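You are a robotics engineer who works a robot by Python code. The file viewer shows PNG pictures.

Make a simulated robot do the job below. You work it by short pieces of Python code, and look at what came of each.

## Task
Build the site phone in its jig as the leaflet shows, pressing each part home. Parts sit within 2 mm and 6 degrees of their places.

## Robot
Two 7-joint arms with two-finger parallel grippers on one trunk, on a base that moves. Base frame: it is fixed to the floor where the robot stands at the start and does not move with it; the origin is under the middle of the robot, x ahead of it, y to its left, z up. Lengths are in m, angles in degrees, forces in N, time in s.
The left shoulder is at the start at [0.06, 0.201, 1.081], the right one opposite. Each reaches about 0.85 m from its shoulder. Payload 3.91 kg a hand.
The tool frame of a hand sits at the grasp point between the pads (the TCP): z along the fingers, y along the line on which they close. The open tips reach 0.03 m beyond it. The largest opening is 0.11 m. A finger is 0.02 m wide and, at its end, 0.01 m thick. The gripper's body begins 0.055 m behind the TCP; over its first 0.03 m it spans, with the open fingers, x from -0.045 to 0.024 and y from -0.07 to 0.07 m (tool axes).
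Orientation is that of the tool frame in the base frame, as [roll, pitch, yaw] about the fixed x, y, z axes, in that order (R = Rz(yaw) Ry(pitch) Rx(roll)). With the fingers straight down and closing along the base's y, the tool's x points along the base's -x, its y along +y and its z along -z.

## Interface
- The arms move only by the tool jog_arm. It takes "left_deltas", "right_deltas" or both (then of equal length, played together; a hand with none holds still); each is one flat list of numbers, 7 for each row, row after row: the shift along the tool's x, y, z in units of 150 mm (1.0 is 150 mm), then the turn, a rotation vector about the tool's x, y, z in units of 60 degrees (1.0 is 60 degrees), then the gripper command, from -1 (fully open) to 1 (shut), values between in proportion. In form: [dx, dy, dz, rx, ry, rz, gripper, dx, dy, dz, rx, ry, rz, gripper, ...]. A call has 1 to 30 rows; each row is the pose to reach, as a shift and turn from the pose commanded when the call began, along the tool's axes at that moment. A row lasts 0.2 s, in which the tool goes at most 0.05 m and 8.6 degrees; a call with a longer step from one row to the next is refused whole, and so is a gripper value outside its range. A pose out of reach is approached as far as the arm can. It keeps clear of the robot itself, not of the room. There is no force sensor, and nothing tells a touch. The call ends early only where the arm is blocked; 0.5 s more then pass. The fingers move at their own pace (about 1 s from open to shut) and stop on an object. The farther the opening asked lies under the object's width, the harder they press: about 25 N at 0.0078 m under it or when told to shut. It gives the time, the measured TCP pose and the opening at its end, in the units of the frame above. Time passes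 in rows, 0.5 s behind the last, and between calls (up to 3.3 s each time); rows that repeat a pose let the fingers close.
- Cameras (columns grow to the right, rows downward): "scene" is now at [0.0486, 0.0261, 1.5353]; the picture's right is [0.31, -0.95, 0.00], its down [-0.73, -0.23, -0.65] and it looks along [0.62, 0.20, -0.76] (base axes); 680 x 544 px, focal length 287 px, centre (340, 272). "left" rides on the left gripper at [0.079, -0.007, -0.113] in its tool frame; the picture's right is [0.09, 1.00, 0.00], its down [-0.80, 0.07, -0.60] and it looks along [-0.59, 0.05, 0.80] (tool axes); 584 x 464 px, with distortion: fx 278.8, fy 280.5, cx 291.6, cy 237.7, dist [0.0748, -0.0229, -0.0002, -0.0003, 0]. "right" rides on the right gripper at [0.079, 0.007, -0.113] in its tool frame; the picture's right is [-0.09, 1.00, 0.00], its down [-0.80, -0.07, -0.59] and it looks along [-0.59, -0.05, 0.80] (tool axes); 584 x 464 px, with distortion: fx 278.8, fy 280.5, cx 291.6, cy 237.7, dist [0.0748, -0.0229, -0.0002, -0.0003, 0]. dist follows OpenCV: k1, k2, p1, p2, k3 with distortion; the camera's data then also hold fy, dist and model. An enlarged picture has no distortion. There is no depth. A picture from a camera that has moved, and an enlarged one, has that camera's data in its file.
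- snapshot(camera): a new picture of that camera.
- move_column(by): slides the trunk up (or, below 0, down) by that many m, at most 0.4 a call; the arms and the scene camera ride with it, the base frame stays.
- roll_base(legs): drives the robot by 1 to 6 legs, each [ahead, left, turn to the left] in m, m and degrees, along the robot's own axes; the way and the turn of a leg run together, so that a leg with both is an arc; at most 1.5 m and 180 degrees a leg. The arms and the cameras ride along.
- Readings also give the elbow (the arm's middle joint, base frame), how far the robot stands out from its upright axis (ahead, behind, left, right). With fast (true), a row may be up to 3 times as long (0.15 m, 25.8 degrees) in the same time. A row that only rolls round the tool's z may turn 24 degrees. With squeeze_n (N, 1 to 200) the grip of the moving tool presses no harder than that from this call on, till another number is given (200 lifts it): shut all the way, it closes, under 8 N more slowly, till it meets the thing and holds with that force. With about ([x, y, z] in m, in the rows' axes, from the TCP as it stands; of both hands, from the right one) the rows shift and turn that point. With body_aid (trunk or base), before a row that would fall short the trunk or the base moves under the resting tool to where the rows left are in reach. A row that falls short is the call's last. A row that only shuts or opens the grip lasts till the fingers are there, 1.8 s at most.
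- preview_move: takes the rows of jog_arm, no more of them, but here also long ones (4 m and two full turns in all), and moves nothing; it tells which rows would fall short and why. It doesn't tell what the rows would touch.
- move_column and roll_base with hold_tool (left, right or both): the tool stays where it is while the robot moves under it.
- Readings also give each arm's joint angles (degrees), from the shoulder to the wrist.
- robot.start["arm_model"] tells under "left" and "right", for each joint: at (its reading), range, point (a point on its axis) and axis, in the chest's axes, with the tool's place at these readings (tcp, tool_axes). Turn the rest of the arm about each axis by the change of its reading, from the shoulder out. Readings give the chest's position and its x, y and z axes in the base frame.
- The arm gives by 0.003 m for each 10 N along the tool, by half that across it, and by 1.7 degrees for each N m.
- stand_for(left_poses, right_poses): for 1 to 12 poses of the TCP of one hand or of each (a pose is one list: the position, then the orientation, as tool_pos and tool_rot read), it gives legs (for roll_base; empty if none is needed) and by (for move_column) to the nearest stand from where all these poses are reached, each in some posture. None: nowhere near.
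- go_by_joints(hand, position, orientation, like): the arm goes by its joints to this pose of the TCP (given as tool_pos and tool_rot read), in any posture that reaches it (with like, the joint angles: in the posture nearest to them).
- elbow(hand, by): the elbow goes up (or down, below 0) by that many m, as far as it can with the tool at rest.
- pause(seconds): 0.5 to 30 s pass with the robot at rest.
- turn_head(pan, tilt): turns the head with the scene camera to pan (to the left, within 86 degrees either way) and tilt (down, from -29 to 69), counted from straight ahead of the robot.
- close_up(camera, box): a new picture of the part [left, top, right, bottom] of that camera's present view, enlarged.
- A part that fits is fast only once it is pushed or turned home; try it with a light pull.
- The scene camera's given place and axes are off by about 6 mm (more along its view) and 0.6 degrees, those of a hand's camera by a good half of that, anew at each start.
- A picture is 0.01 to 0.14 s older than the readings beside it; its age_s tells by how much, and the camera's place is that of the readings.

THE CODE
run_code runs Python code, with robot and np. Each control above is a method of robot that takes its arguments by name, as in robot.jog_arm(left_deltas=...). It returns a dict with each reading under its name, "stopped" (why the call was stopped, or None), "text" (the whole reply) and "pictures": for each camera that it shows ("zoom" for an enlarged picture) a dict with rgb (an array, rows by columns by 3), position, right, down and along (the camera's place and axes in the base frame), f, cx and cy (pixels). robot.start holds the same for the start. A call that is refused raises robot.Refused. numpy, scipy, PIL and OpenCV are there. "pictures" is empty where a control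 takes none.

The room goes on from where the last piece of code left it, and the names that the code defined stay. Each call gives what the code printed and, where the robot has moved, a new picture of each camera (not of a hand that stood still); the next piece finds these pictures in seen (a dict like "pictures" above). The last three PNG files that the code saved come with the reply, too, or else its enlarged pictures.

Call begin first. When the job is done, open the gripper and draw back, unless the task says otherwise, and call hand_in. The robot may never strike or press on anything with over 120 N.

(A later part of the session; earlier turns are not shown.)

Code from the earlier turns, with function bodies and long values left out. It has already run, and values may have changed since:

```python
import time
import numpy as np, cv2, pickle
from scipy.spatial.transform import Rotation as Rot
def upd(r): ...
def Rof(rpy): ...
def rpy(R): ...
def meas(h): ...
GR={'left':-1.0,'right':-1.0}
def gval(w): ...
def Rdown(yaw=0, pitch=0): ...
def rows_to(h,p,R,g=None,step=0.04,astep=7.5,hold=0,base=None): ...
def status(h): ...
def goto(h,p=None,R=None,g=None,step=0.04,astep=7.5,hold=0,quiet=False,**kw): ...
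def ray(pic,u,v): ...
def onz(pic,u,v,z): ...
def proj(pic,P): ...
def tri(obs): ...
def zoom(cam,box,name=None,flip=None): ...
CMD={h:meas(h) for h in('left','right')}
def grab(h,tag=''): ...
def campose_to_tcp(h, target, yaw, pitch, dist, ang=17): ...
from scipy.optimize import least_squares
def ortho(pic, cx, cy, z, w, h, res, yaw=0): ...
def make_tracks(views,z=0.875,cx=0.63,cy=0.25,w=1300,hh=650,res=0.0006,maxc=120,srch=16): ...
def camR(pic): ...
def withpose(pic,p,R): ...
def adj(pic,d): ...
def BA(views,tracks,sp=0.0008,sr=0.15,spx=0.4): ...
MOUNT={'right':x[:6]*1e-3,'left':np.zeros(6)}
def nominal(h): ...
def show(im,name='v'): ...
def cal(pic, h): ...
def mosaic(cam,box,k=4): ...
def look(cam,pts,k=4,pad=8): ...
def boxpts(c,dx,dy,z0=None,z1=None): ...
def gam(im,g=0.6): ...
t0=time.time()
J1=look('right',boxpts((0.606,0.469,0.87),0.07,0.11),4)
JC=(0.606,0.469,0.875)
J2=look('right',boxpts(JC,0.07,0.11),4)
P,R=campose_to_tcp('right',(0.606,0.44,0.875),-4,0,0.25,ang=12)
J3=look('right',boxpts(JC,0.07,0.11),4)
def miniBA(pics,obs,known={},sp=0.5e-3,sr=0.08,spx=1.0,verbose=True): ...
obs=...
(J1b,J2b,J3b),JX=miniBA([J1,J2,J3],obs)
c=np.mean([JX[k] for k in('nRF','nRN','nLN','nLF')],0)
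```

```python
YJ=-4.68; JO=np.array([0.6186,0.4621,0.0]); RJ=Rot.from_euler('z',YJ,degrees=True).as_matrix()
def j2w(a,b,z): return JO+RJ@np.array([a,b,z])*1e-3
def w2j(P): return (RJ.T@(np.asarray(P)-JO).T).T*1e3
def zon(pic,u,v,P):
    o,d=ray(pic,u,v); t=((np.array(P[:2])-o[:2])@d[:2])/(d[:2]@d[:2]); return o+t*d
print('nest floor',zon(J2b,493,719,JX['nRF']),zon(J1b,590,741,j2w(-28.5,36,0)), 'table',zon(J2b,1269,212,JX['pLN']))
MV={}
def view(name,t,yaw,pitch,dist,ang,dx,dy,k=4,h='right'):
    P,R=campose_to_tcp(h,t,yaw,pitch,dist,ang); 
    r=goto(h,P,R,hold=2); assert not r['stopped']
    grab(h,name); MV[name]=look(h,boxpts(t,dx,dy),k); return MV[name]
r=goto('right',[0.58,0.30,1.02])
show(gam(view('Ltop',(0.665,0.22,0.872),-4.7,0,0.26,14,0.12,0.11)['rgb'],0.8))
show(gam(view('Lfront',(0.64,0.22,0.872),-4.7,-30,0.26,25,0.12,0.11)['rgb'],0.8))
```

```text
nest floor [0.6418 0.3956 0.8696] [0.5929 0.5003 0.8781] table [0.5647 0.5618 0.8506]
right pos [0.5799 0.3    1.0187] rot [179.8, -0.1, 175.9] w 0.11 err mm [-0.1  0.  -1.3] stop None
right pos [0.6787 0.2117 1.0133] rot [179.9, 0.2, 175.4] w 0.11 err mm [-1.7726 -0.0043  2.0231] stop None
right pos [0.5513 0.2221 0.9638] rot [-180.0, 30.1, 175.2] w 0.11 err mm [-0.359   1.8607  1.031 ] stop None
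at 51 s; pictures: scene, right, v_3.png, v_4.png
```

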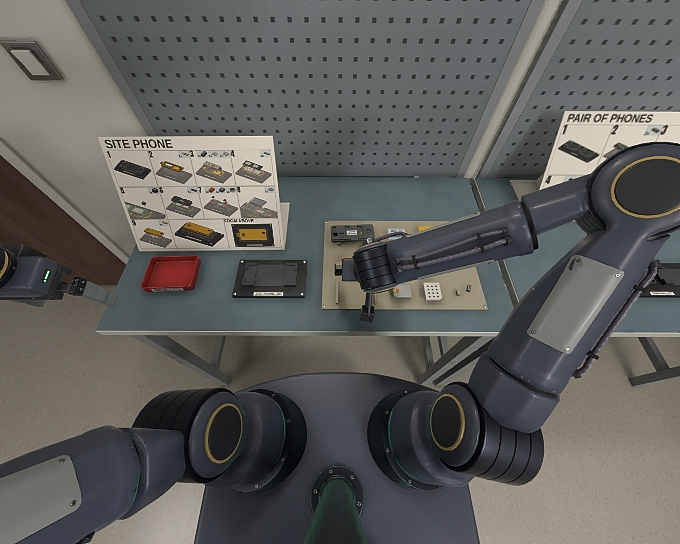

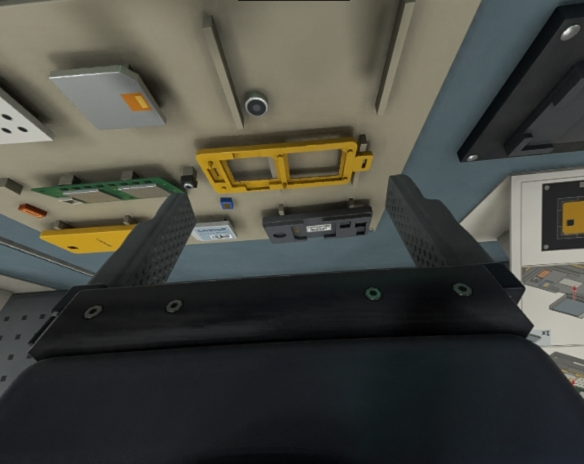

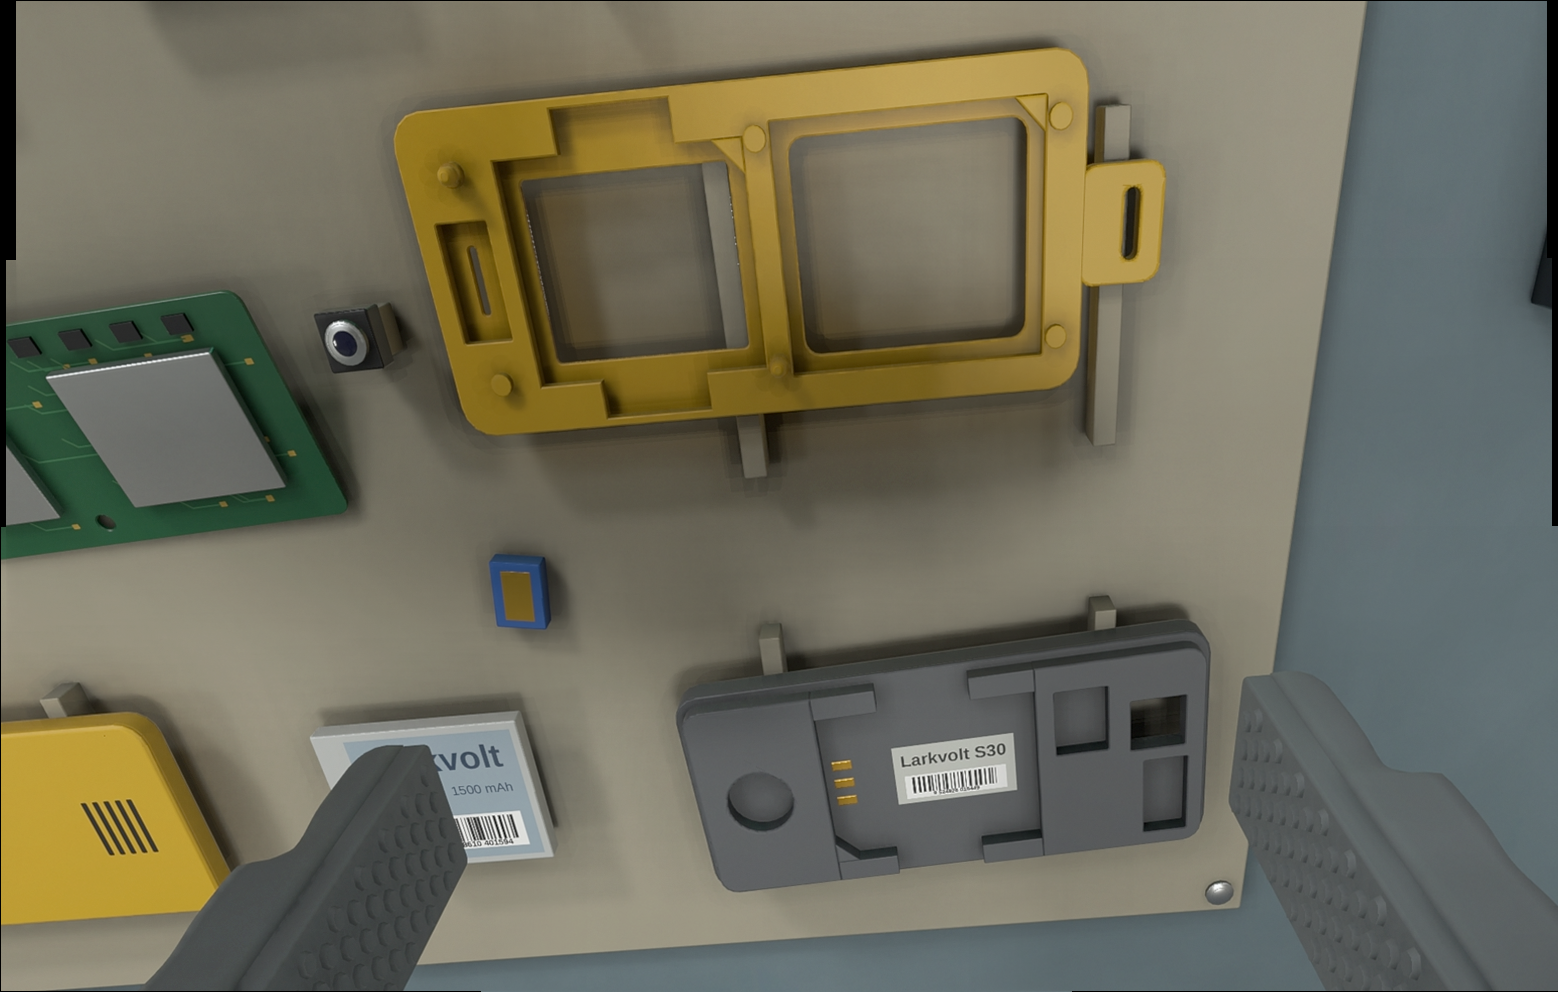

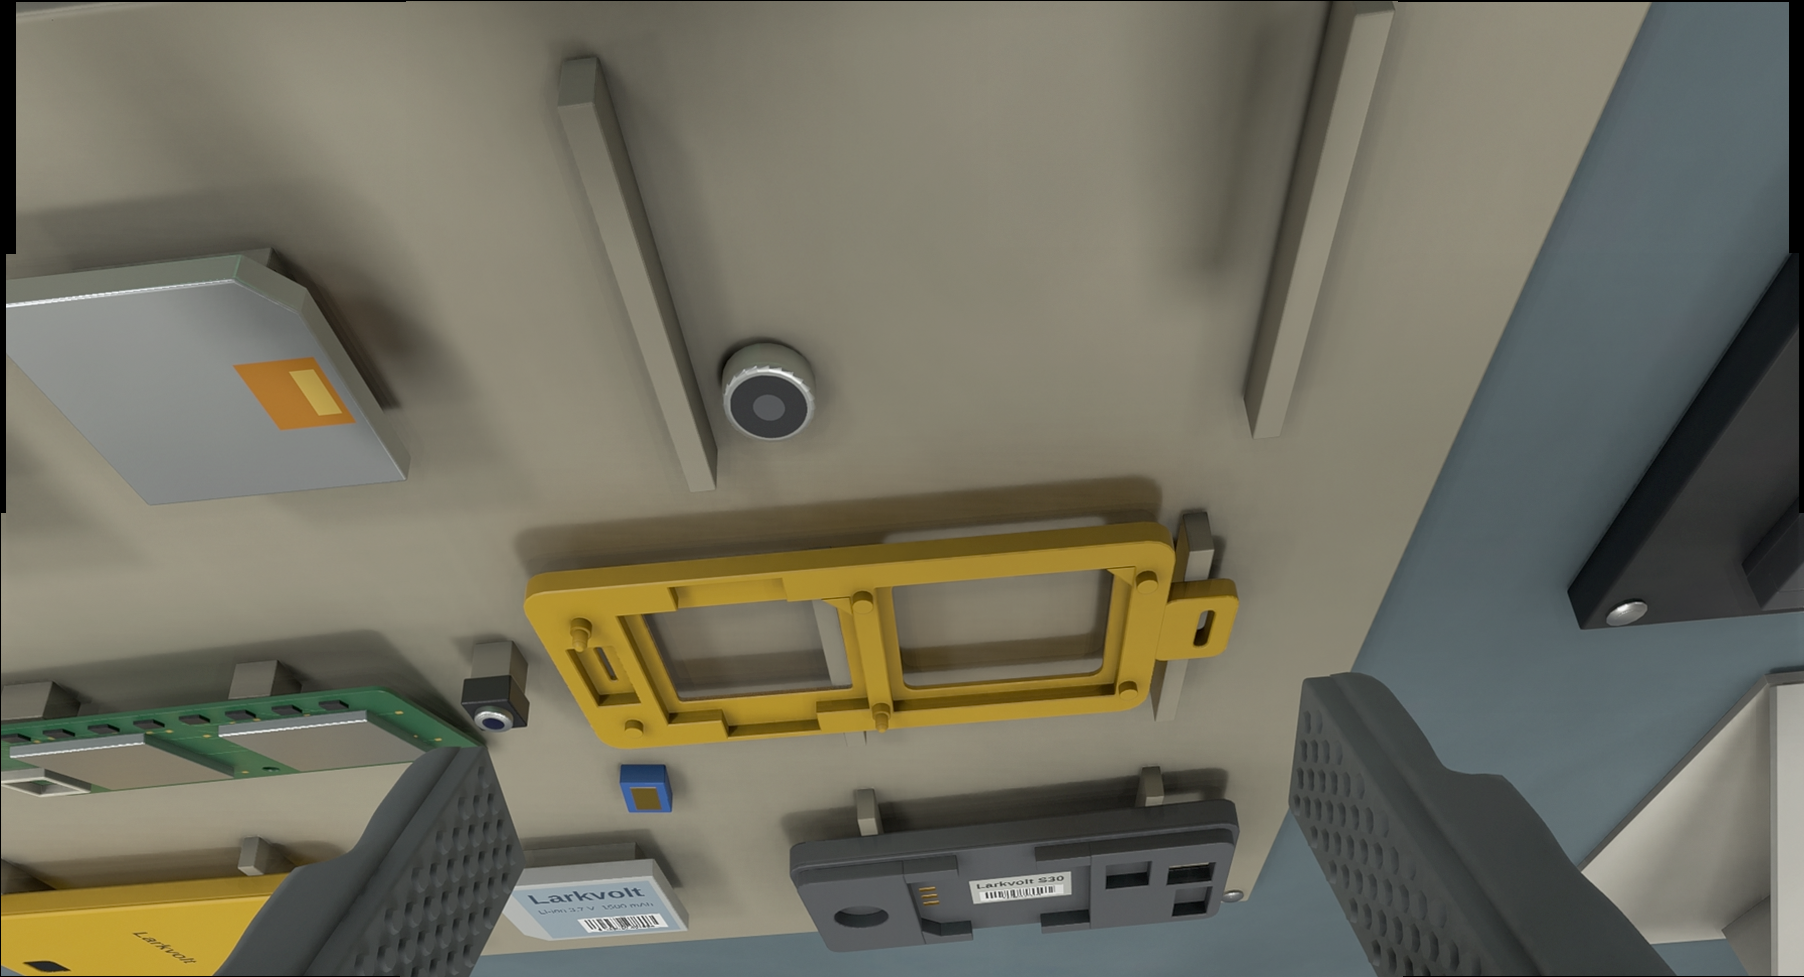

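```python
show(gam(view('Rfront',(0.64,0.05,0.872),-4.7,-30,0.26,25,0.12,0.11)['rgb'],0.8))
show(gam(view('Rtop',(0.675,0.03,0.872),-4.7,0,0.26,14,0.10,0.11)['rgb'],0.8))
show(gam(view('Ntop',(0.56,0.09,0.872),-4.7,0,0.26,14,0.06,0.15)['rgb'],0.8))
```

```text
right pos [0.5494 0.0492 0.9639] rot [-179.9, 30.0, 175.1] w 0.11 err mm [-2.259  -1.0393  1.131 ] stop None
right pos [0.6906 0.0217 1.0086] rot [179.7, -0.1, 175.3] w 0.11 err mm [ 0.1274 -0.0043 -2.6769] stop None
right pos [0.575  0.0804 1.0125] rot [179.7, 0.2, 175.2] w 0.11 err mm [-0.4726 -1.3043  1.2231] stop None
at 55 s; pictures: scene, right, v_5.png, v_6.png, v_7.png
```

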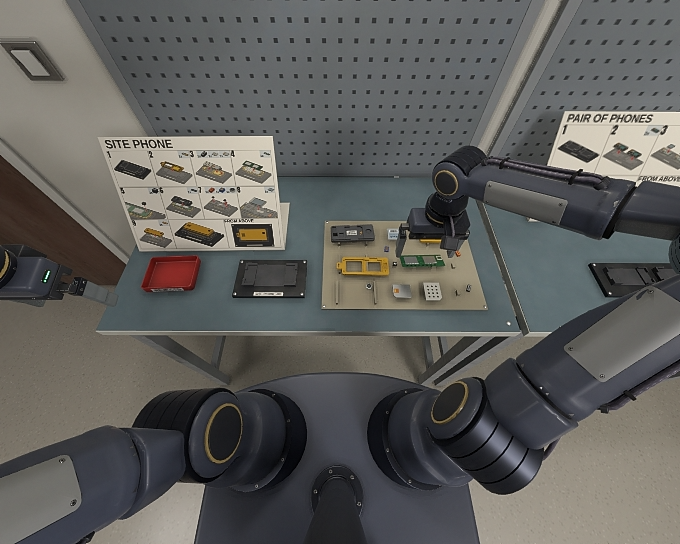

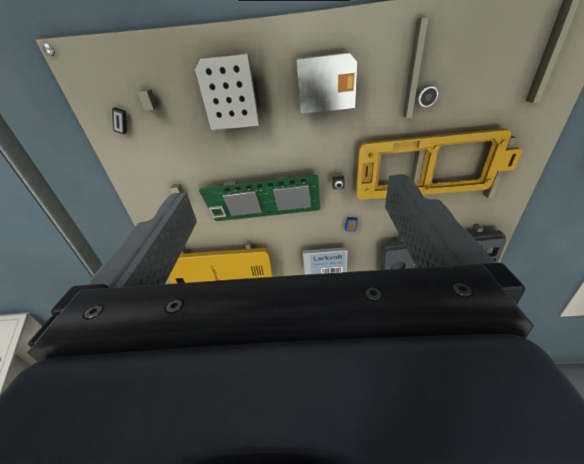

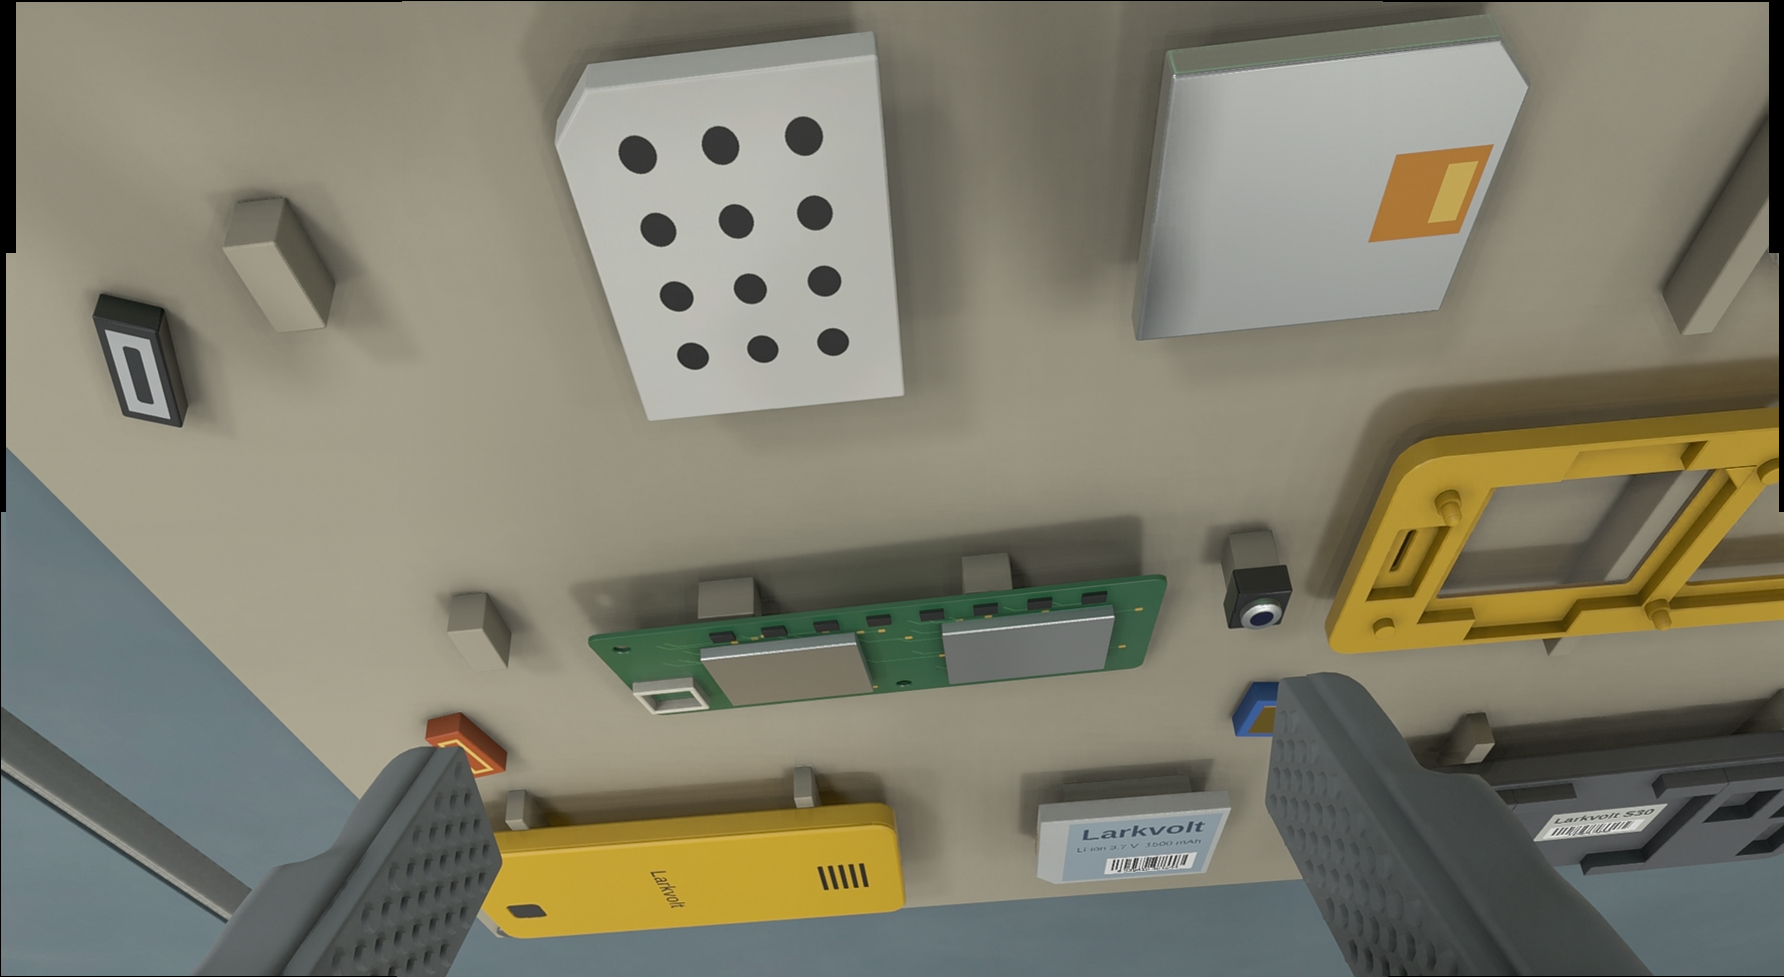

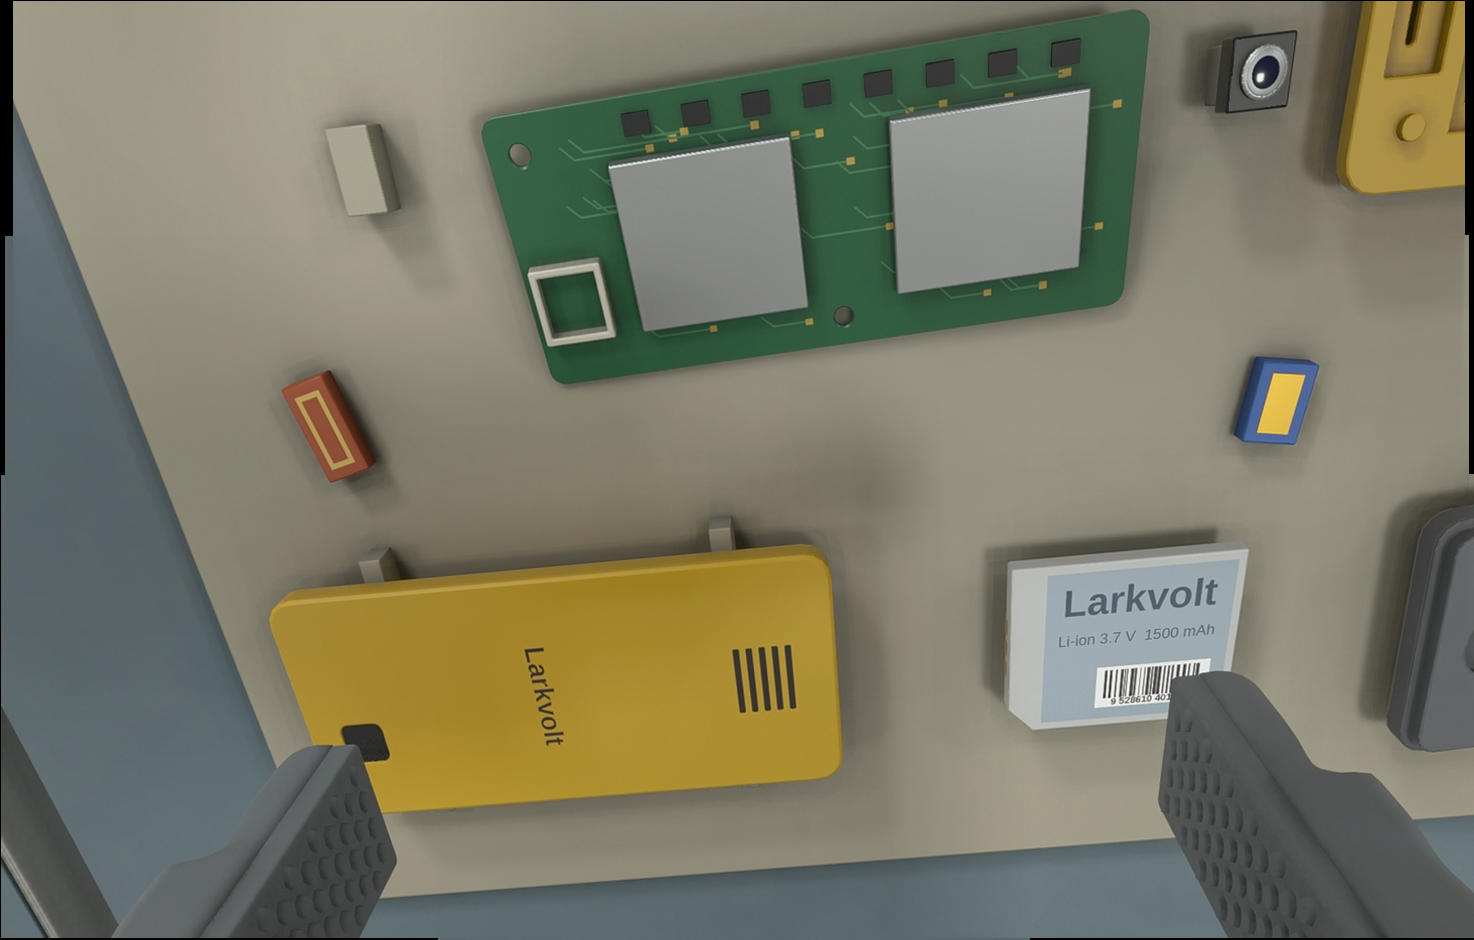

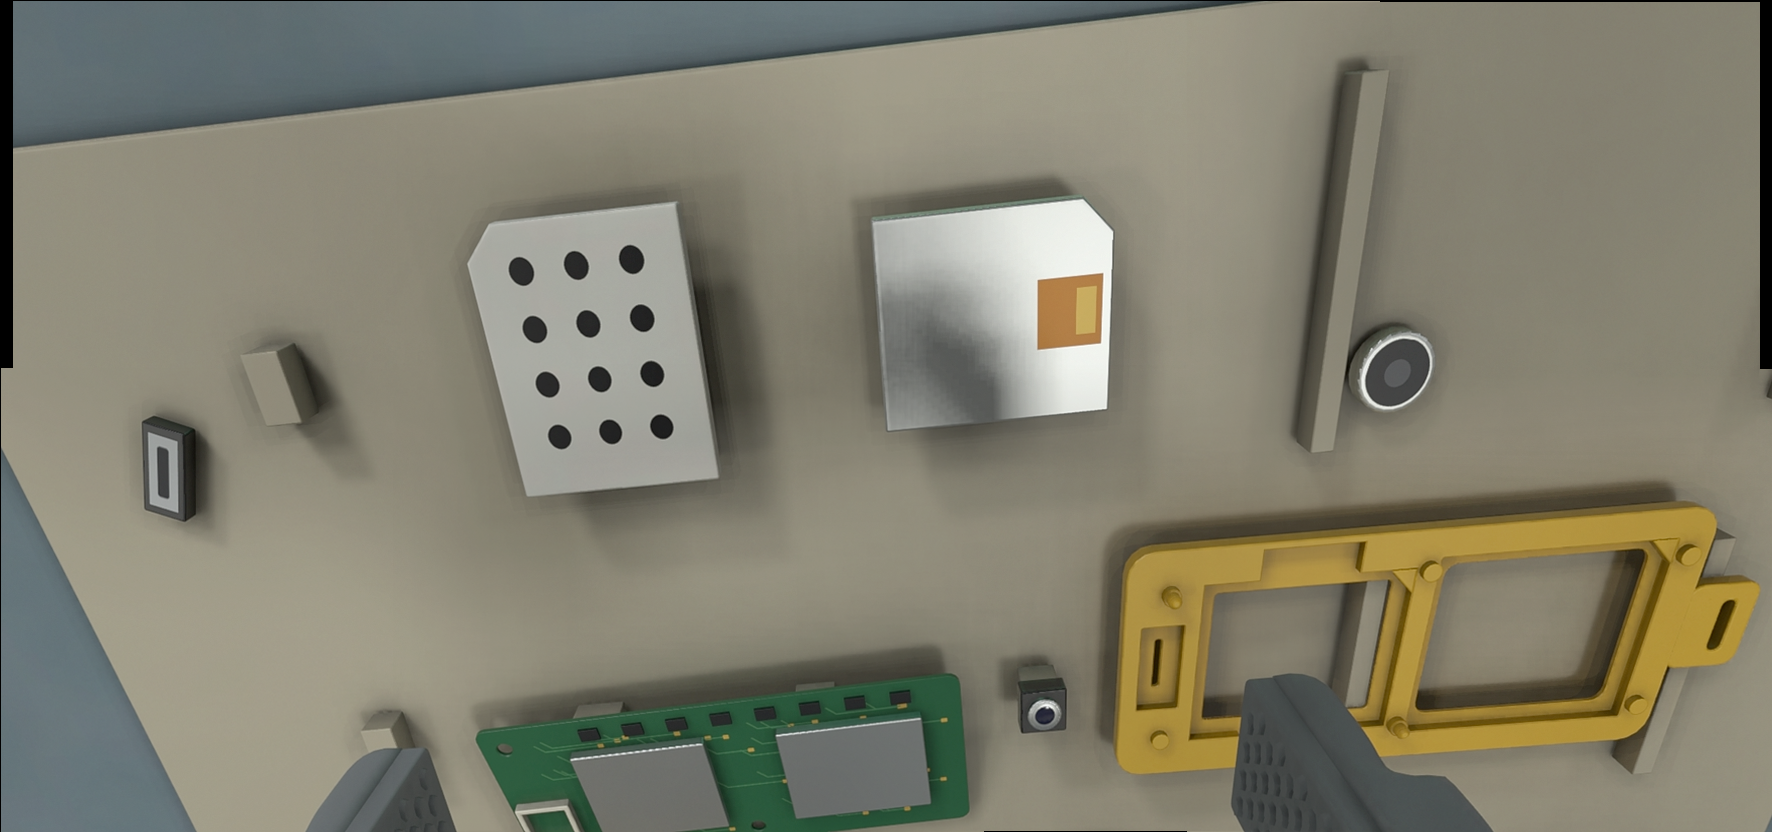

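```python
r=goto('right',[0.62,0.22,1.0],Rdown(85.3))
show(gam(view('Fside',(0.635,0.215,0.868),85.3,0,0.24,18,0.06,0.10)['rgb'],0.8))
```

```text
right pos [0.6192 0.2208 0.9998] rot [179.9, 0.0, -94.8] w 0.11 err mm [-0.8  0.8 -0.2] stop None
right pos [0.642  0.2208 0.9834] rot [179.9, 0.0, -94.8] w 0.11 err mm [-0.3727  1.5539  0.1464] stop None
at 59 s; pictures: scene, right, v_8.png
```

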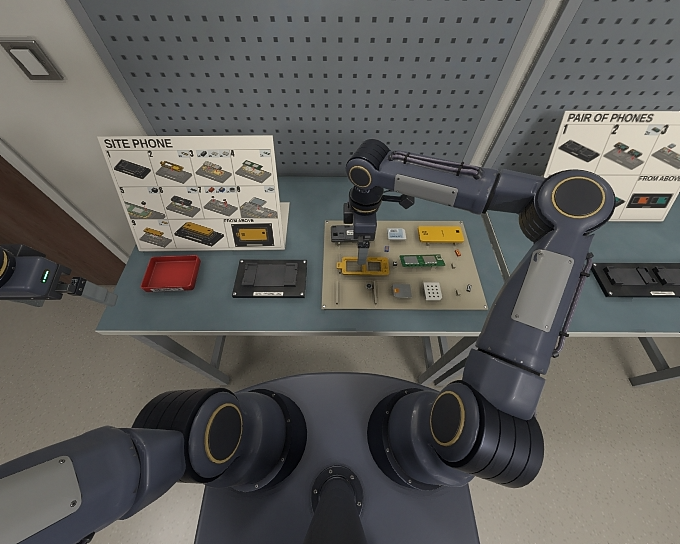

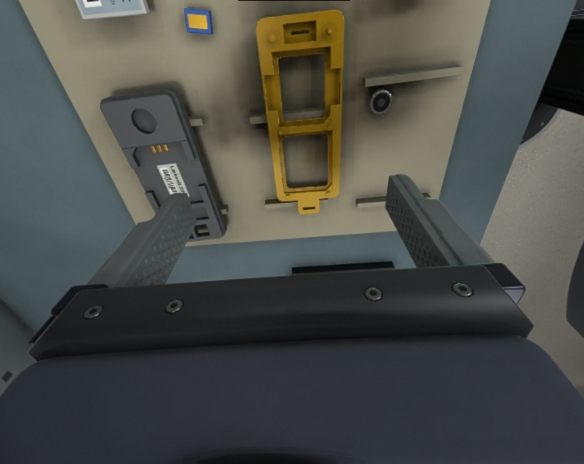

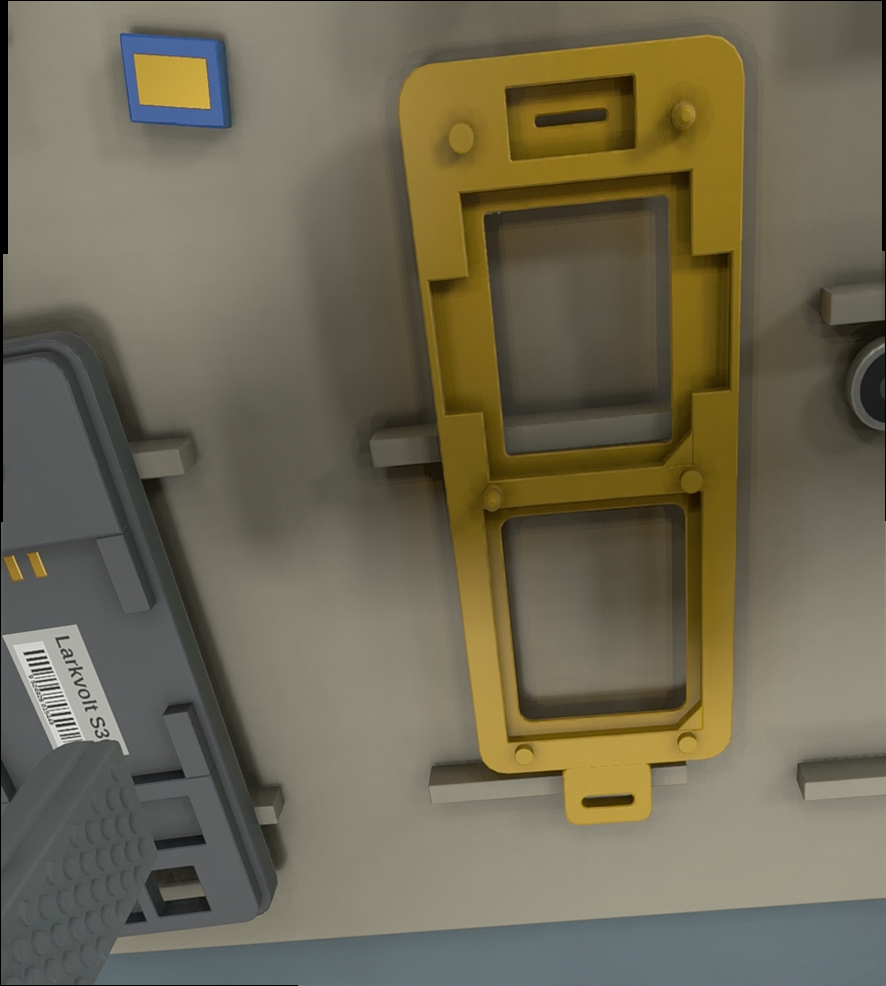

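```python
names=['Ltop','Lfront','Rfront','Rtop','Ntop','Fside']
obs=dict(
bLN={0:(1061,115),1:(1147,583),4:(1688,555),5:(687,743)},bLF={0:(1055,335),1:(1128,690),4:(1636,705),5:(524,755)},
bMN={0:(755,138),1:(862,603),4:(1431,572),5:(692,482)},bRF={0:(501,385),1:(634,729),2:(1384,629),3:(1411,127),4:(1160,740),5:(461,138)},
pinRN={0:(447,176),1:(580,646),2:(1457,519),4:(1175,603),5:(686,116)},pinMF={0:(778,367),1:(882,727),2:(1666,624),4:(1403,732),5:(492,502)},
dRN={0:(493,161),1:(618,617),4:(1203,587),5:(692,169)},dRF={0:(542,387),5:(460,193),4:(1190,741)},
eRN={0:(436,224),4:(1141,629),5:(636,74)},eLN={0:(486,220),4:(1184,625),5:(636,149)},eLF={0:(513,341),4:(1179,707),5:(511,161),3:(1441,73)},eRF={0:(467,346),4:(1137,711),5:(505,87),3:(1385,78)},
kLN={0:(1048,94),5:(703,729)},kLF={0:(1042,353),5:(509,738)},kRN={0:(769,120),5:(702,493)},
nNR={0:(557,155),1:(678,612),4:(1261,581),5:(692,254)},nNL={0:(675,141),1:(789,602),4:(1357,571),5:(692,393)},nFR={0:(603,380),1:(722,709),5:(468,277)},nFL={0:(708,372),1:(817,703),5:(483,412)},
KdRN={2:(638,154),4:(521,271)},KdLN={2:(804,136),4:(631,259)},KdRF={2:(693,356),4:(560,437)},KdLF={2:(833,342),4:(661,427)},
KLN={2:(877,56),4:(677,204)},KLF={2:(904,395),4:(718,478)},KRF={2:(649,420),4:(527,496)},Kc1={2:(584,90),4:(489,225)},Kc2={2:(556,147),4:(468,265)},
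DRN={2:(1174,76),4:(874,221)},DRF={2:(1139,340),4:(888,431),1:(150,504)},DLF={2:(1440,309),4:(1107,408),1:(405,479)},Dc1={2:(1500,40),4:(1084,200),1:(236,282)},Dc2={2:(1528,87),4:(1114,231),1:(301,313)},
DoRN={2:(1396,155),4:(1038,280),1:(234,366)},DoLN={2:(1493,145),4:(1103,273),1:(314,357)},DoLF={2:(1460,233),4:(1101,343),1:(355,422)},DoRF={2:(1369,242),4:(1038,349),1:(281,430)},
E1={2:(105,330),4:(148,431)},E2={2:(151,338),4:(177,438)},E3={2:(169,420),4:(178,514)},E4={2:(127,412),4:(148,507)},
hRN={3:(520,155),2:(621,650),4:(505,749)},hMF={3:(844,315),2:(904,683),0:(106,522),4:(758,825),1:(270,768)},
sRN={3:(890,122),2:(943,632),4:(777,735),0:(48,379)},sLN={3:(1090,91),2:(1114,616),4:(921,718),0:(213,353)},sLF={3:(1078,267),2:(1105,668),4:(930,804),0:(285,487)},sRF={3:(898,293),2:(950,682),4:(796,818),0:(136,507)},
lens={0:(345,343),1:(493,721),2:(1262,617),3:(1266,71),4:(1045,714)},
BRN={0:(500,571),3:(1273,373),5:(206,58)},BLN={0:(530,572),3:(1305,375),5:(211,110)},BLF={0:(535,622),3:(1289,435),5:(140,105)},BRF={0:(505,621),3:(1257,433),5:(134,54)},
spk={1:(768,407),4:(1398,372)},
mRN={0:(891,748),1:(970,880)},mLN={0:(1013,733),1:(1071,872)},mLF={0:(1017,790),1:(1071,895)},mRF={0:(899,804),1:(975,903)},
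batLN={0:(519,721),3:(1248,549),2:(1230,806),1:(656,877)},batRN={0:(311,737),3:(1013,570),2:(1040,823)},batLF={0:(554,855),1:(683,931),2:(1208,872)},
cgRN={3:(733,650),2:(818,867),0:(80,804)},cgLF={3:(797,708),2:(869,886),0:(160,850)},
screwLF={0:(1220,892),1:(1233,896)})
pp,MX=miniBA([MV[n] for n in names],obs,verbose=True)
MVb=dict(zip(names,pp))
```

```text
pose corr [[-0.23  0.09 -1.13  0.48 -0.36 -0.4 ]
 [ 0.03 -0.01  0.43  0.39  0.13  0.  ]
 [-0.01  0.42 -0.17 -0.65  0.8   0.67]
 [ 0.01 -0.25  0.39  0.28 -0.32  0.52]
 [ 0.36 -0.47 -1.46  0.98  0.65  0.05]
 [-1.47 -0.82  0.83  1.22 -1.54 -1.48]]
bLN [613.3 264.4 872. ] res [0.6 0.2 0.4 0.8]
bLF [649.3 261.1 871.9] res [0.8 0.7 0.6 1.1]
bMN [607.2 208.8 872.2] res [0.2 1.3 0.9 1.7]
bRF [639.1 148.5 871.9] res [1.3 0.5 0.4 0.5 0.6 0.7]
pinRN [603.1 151.9 875.9] res [0.7 0.8 2.  1.4 0.6]
pinMF [645.  205.3 875.8] res [0.9 0.7 0.5 0.6 1.7]
dRN [602.4 159.5 870.6] res [1.7 1.4 2.1 1.2]
dRF [641.1 156.  870.9] res [0.4 0.5 0.4]
eRN [610.  145.2 870.4] res [1.1 1.2 1. ]
eLN [611.1 155.  870.2] res [0.1 0.5 0.3]
eLF [631.8 153.1 870.6] res [0.7 2.  0.6 0.4]
eRF [630.9 143.4 870.7] res [1.8 0.7 1.6 0.4]
kLN [609.7 262.4 870.6] res [0.4 0.6]
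kLF [652.6 258.6 867.9] res [0.7 0.9]
kRN [605.1 211.9 870.7] res [0.9 1.2]
nNR [603.5 171.8 870.7] res [0.5 0.6 0.6 1.3]
nNL [605.3 193.9 870.3] res [1.5 2.2 3.3 0.9]
nFR [642.5 168.4 867.3] res [1.6 0.9 1.6]
nFL [644.4 190.5 867.8] res [2.1 1.1 2. ]
KdRN [516.3  28.8 871.4] res [0.6 0.9]
KdLN [518.   50.4 871.6] res [0.5 0.8]
KdRF [546.6  26.3 871.3] res [0.  0.1]
KdLF [548.4  47.8 871.4] res [0.5 0.7]
KLN [510.9  61.2 871. ] res [0.1 0.2]
KLF [560.4  56.9 871. ] res [0.5 0.7]
KRF [556.9  15.5 871.1] res [0.3 0.4]
Kc1 [508.   25.1 870.9] res [0.3 0.4]
Kc2 [513.6  18.9 871.2] res [0.1 0.2]
DRN [520.1  97.1 870.8] res [0.4 0.6]
DRF [557.3  94.1 871.2] res [0.5 0.4 0.7]
DLF [560.8 139.2 871.3] res [0.3 0.1 0.3]
Dc1 [523.4 136.4 871. ] res [1.  1.  0.8]
Dc2 [529.7 141.8 870.8] res [1.  1.3 0.5]
DoRN [535.3 126.9 871.3] res [0.5 0.7 0.7]
DoLN [536.2 139.4 871.4] res [0.4 0.7 0.2]
DoLF [548.2 138.4 871.7] res [0.4 0.8 0.8]
DoRF [547.3 126.  871.4] res [0.2 0.2 0.2]
E1 [531.8 -63.9 861.7] res [0.3 0.3]
E2 [534.2 -58.  862.1] res [0.6 0.8]
E3 [549.3 -67.2 861. ] res [0.6 0.8]
E4 [546.8 -73.2 860.6] res [0.2 0.3]
hRN [615.4 -12.1 868.4] res [0.2 1.  1.2]
hMF [653.3  43.6 858.8] res [0.2 0.5 0.5 0.1 0.7]
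sRN [622.3  56.  870.2] res [0.8 0.6 1.  1.2]
sLN [623.8  91.7 870.5] res [0.3 1.3 0.2 1.4]
sLF [652.2  90.6 863.2] res [0.4 1.5 0.4 0.6]
sRF [650.7  54.8 862.4] res [0.1 0.4 0.3 0.4]
lens [626.  121.1 874.3] res [0.9 1.  0.3 0.6 0.4]
BRN [679.  130.8 861.9] res [0.4 0.3 0. ]
BLN [680.6 137.6 861.6] res [0.8 0.4 0.3]
BLF [692.  134.9 862.5] res [0.2 0.4 0.3]
BRF [690.4 128.2 862.6] res [0.9 0.6 0.9]
spk [566.3 201.  862.3] res [0.4 0.6]
mRN [734.3 215.  873.1] res [0.6 0.8]
mLN [734.9 245.  873.8] res [0.3 0.3]
mLF [751.  244.6 873.8] res [0.  0.1]
mRF [750.3 214.7 873.4] res [0.7 0.8]
batLN [712.9 125.2 870.5] res [1.1 1.2 2.  3. ]
batRN [708.   73.3 871.4] res [0.7 0.6 1.8]
batLF [750.9 121.8 872. ] res [1.1 4.4 1.1]
cgRN [714.6   8.5 874.1] res [0.2 0.6 0.4]
cgLF [731.5  20.6 873.5] res [1.  0.2 1. ]
screwLF [805.1 300.8 855.9] res [0.4 0.4]
at 59 s; pictures: none, as the robot has not moved
```

```python
def oview(pic,c,yaw,z,W,H,res=0.125,grid=5,g=0.8,marks=(),lines=(),R=None):
    # W,H in mm; up=+a (far), left=+b ; labels in mm
    w,h=int(W/res),int(H/res)
    Rz=Rot.from_euler('z',yaw,degrees=True).as_matrix() if R is None else R
    jj,ii=np.meshgrid(np.arange(w),np.arange(h)); a=-(ii-h/2)*res; b=-(jj-w/2)*res
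    P=np.stack([a,b,0*a],-1).reshape(-1,3)*1e-3@Rz.T+np.array([c[0],c[1],z])
    uv=proj(pic,P).reshape(h,w,2).astype(np.float32)
    im=np.ascontiguousarray(gam(cv2.remap(pic['rgb'],uv[...,0],uv[...,1],cv2.INTER_CUBIC),g))
    px=lambda a,b:(int(round(w/2-b/res)),int(round(h/2-a/res)))
    if grid:
        for a in np.arange(-(H/2//grid)*grid,H/2+1e-6,grid):
            for b in np.arange(-(W/2//grid)*grid,W/2+1e-6,grid):
                cv2.circle(im,px(a,b),2 if (a==0 or b==0) else 1,(255,0,255),-1)
            if a%(2*grid)==0: cv2.putText(im,'%g'%a,(2,px(a,0)[1]+4),0,0.4,(255,255,255),1)
        for b in np.arange(-(W/2//grid)*grid,W/2+1e-6,grid):
            if b%(2*grid)==0: cv2.putText(im,'%g'%b,(px(0,b)[0]-10,12),0,0.4,(255,255,255),1)
    for a,b in marks: cv2.drawMarker(im,px(a,b),(0,255,255),cv2.MARKER_CROSS,9,1)
    for L in lines: cv2.polylines(im,[np.array([px(*q) for q in L])],True,(0,255,255),1)
    return im
def rect(a,b,da,db): return [(a-da/2,b-db/2),(a-da/2,b+db/2),(a+da/2,b+db/2),(a+da/2,b-db/2)]
FC=np.array([0.6262,0.2065]); FY=-5.18
show(np.vstack([oview(MVb[n],FC,FY,0.8705,170,72,lines=[rect(0,0,56,128)]) for n in('Ltop','Fside')]))
Rf=Rot.from_euler('z',FY,degrees=True).as_matrix()
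for n in list(obs)[:19]: print(n,np.round(Rf.T@(MX[n]-np.r_[FC,0.8705])*1e3,1))
# vertical extents
L1=MVb['Lfront']
print('mat z by post base',zon(L1,563,62,onz(L1,559,107,0.8635)))
```

```text
bLN [-18.   56.5   1.5]
bLF [18.  56.5  1.4]
bMN [-19.2   0.6   1.7]
bRF [ 18.  -56.6   1.4]
pinRN [-18.1 -56.4   5.4]
pinMF [18.8  0.5  5.3]
dRN [-19.4 -49.    0.1]
dRF [ 19.3 -48.9   0.4]
eRN [-10.6 -62.5  -0.1]
eLN [-10.4 -52.6  -0.3]
eLF [ 10.4 -52.6   0.1]
eRF [ 10.4 -62.4   0.2]
kLN [-21.4  54.2   0.1]
kLF [21.6 54.3 -2.6]
kRN [-21.5   3.5   0.2]
nNR [-19.5 -36.6   0.2]
nNL [-19.6 -14.4  -0.2]
nFR [ 19.6 -36.4  -3.2]
nFL [ 19.6 -14.2  -2.7]
mat z by post base [0.5142 0.1876 0.8541]
at 59 s; pictures: v_9.png
```

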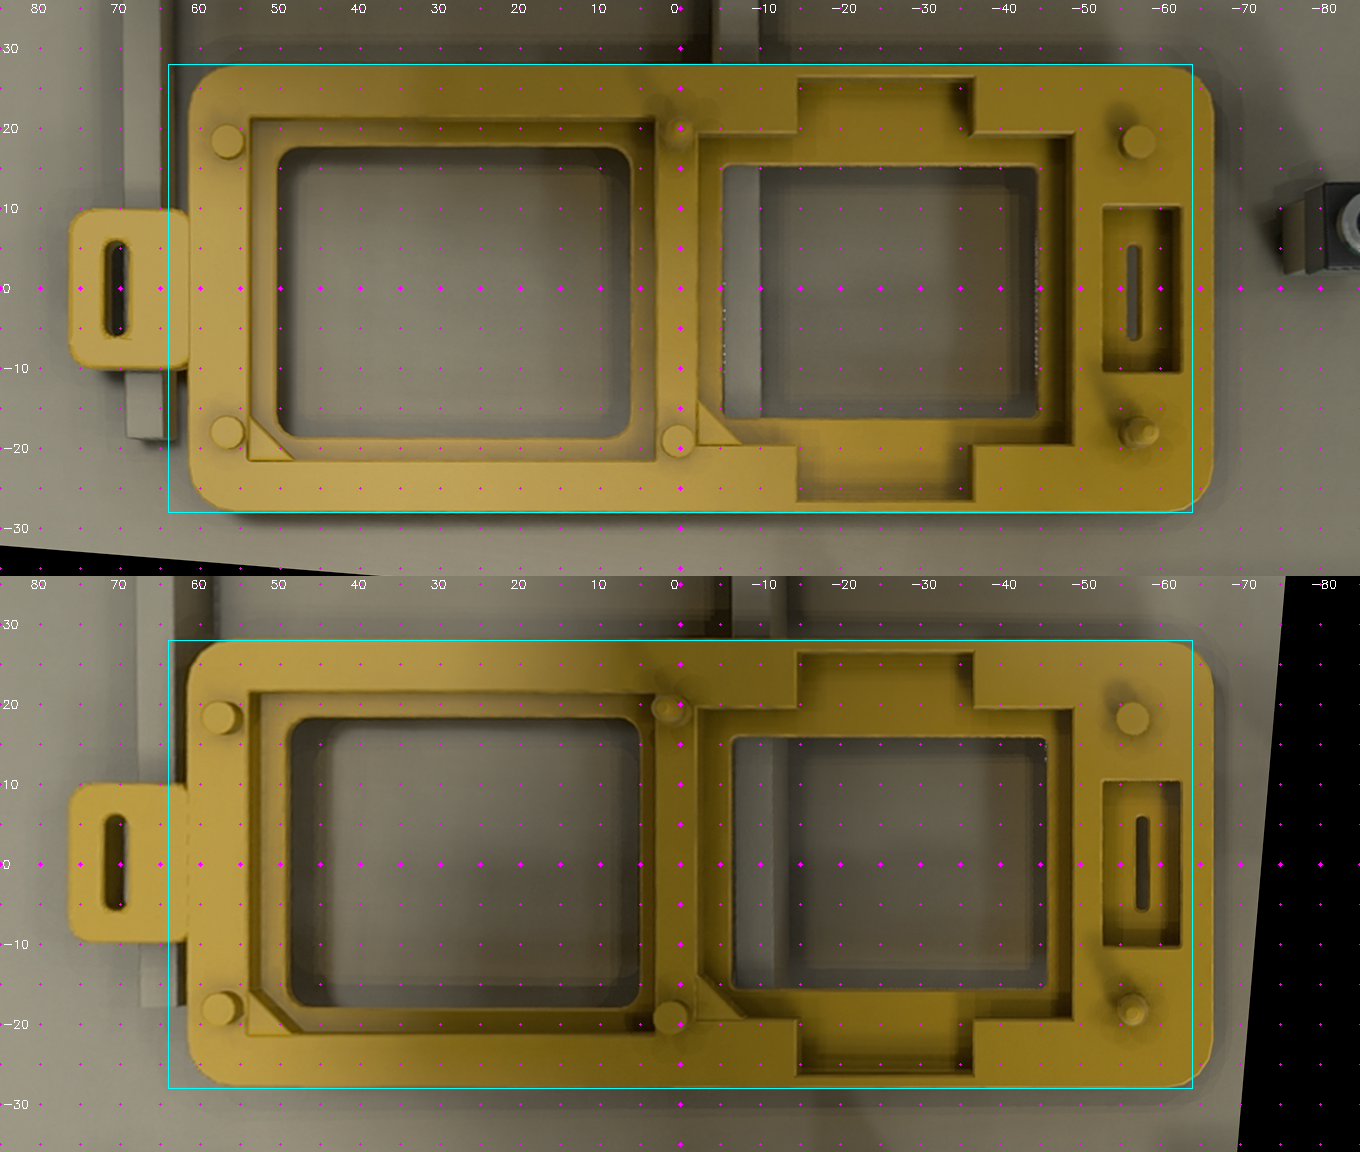

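```python
def grip(h,w=None,g=None,**kw):
    g=gval(w) if g is None else g
    GR[h]=g
    r=upd(robot.jog_arm(**{h+'_deltas':[0,0,0,0,0,0,g]*2},**kw)); print('width',r[h+'_grip_width'],r['stopped']); return r
r=goto('right',[0.56,0.30,1.02],Rdown(85.3))
FT={}
for w in(0.11,0.05,0.012):
    r=grip('right',w); p=mosaic('right',[150,160,442,276],4); FT[w]=(p,r['right_grip_width']); show(gam(p['rgb'],0.6))
```

```text
right pos [0.5591 0.3015 1.0207] rot [180.0, -0.1, -94.9] w 0.11 err mm [-0.9  1.5  0.7] stop None
width 0.11 None
width 0.0499 None
width 0.012 None
at 63 s; pictures: scene, right, v_10.png, v_11.png, v_12.png
```

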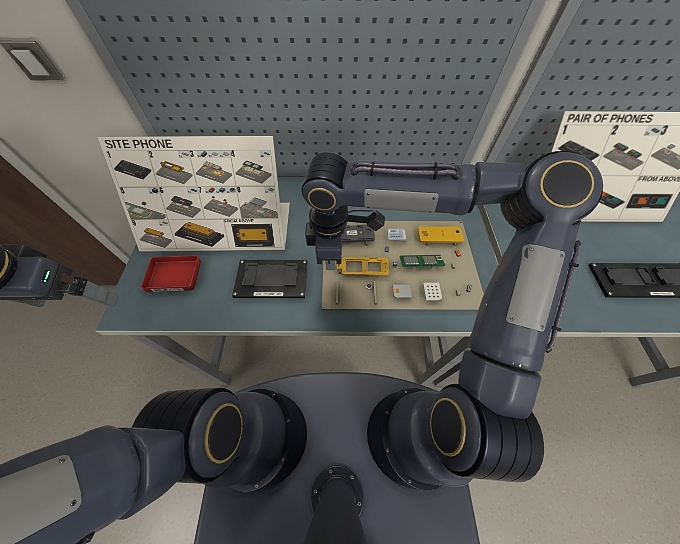

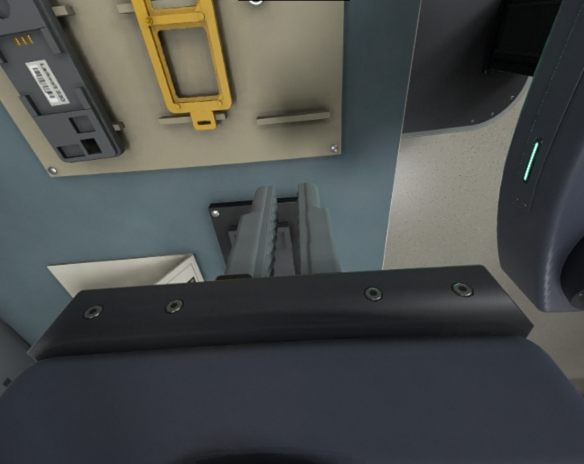

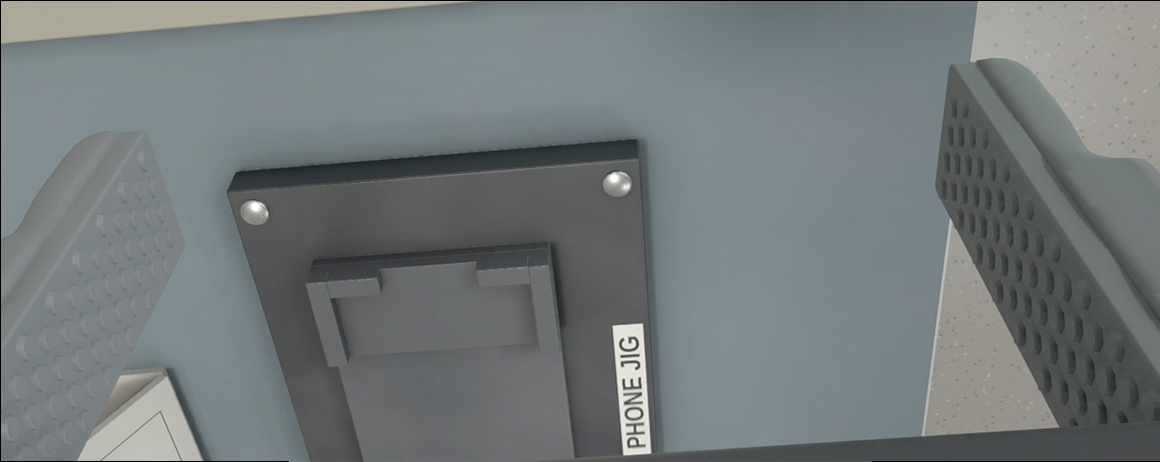

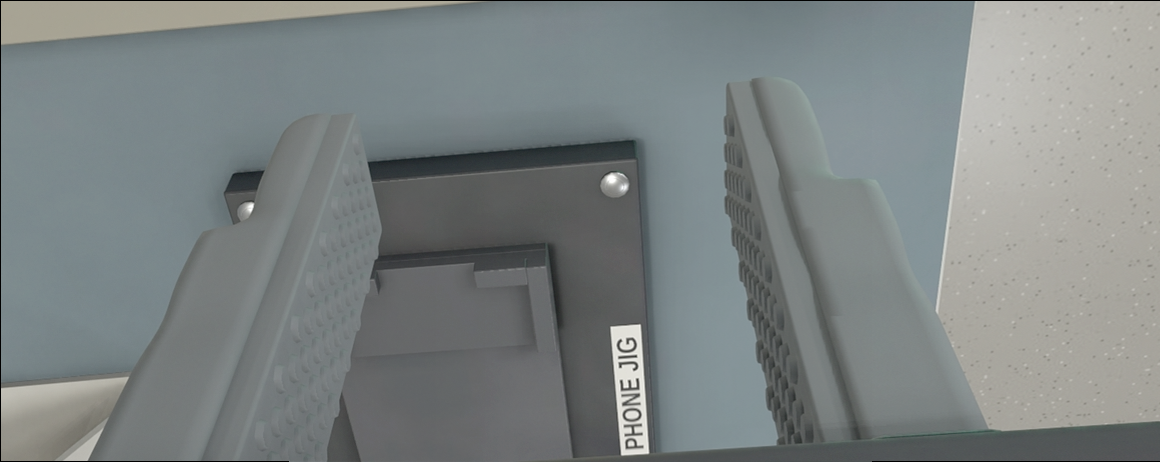

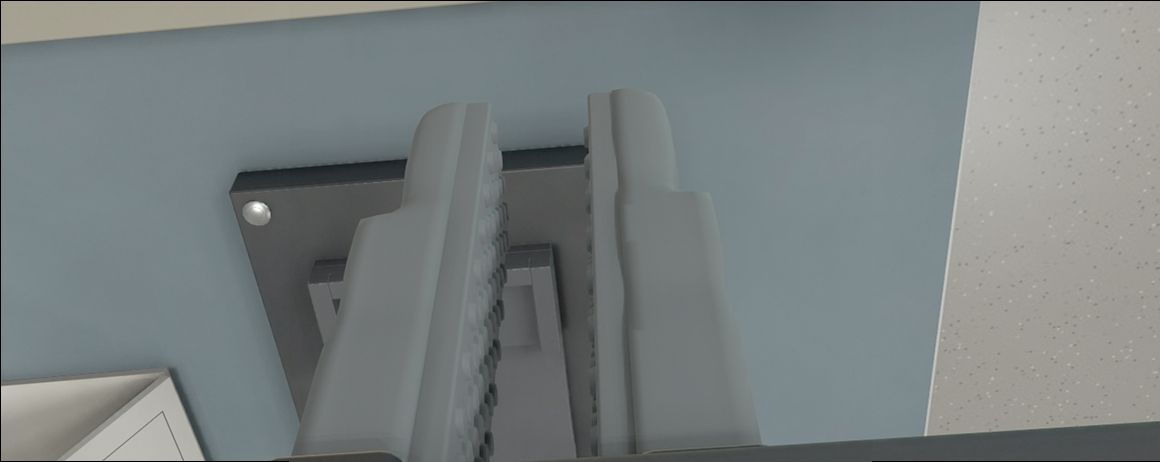

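```python
PN={'right':np.array([0.079,0.007,-0.1135]),'left':np.array([0.079,-0.007,-0.1135])}
RN={'right':nominal('right')[1]}
def cam_in_tool(h):
    d=MOUNT[h]; return PN[h]+RN[h]@d[:3],RN[h]@Rot.from_rotvec(d[3:]).as_matrix()
def tool_of(pic,h='right'):
    pc,Rc=cam_in_tool(h); Rt=camR(pic)@Rc.T; return pic['position']-Rt@pc,Rt
def intool(pic,h='right'):
    return withpose(pic,*cam_in_tool(h))
pts={'Lfront':{0.11:(145,131),0.05:(355,113),0.012:(490,101)},'Rfront':{0.11:(950,65),0.05:(727,83),0.012:(589,95)},'Lback':{0.11:(185,245),0.05:(382,229)},'Rback':{0.11:(935,188),0.05:(724,205)}}
for n,o in pts.items():
    sg=-1 if n[0]=='L' else 1; ob=[]
    for w,uv in o.items():
        p=intool(FT[w][0]); p['position']=p['position']-np.array([0,sg*FT[w][1]/2,0]); ob.append((p,*uv))
    P,res=tri(ob); print(n,P*1e3,res)
print(cam_in_tool('right'))
```

```text
Lfront [ 9.4462 -0.4696 29.2579] [array([-0.2, -0.9]), array([ 0.1, -0. ]), array([0., 1.])]
Rfront [ 9.3147  1.2461 29.34  ] [array([-0. ,  0.2]), array([0. , 0.3]), array([-0. , -0.5])]
Lback [-9.5134 -0.1522 28.7829] [array([-0.1, -0.6]), array([0.1, 0.6])]
Rback [-8.4574  0.4555 26.878 ] [array([0. , 0.6]), array([-0. , -0.5])]
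(array([ 0.0769,  0.0103, -0.1128]), array([[-0.0901, -0.8031, -0.589 ],
       [ 0.9959, -0.0704, -0.0565],
       [ 0.0039, -0.5917,  0.8062]]))
at 63 s; pictures: none, as the robot has not moved
```

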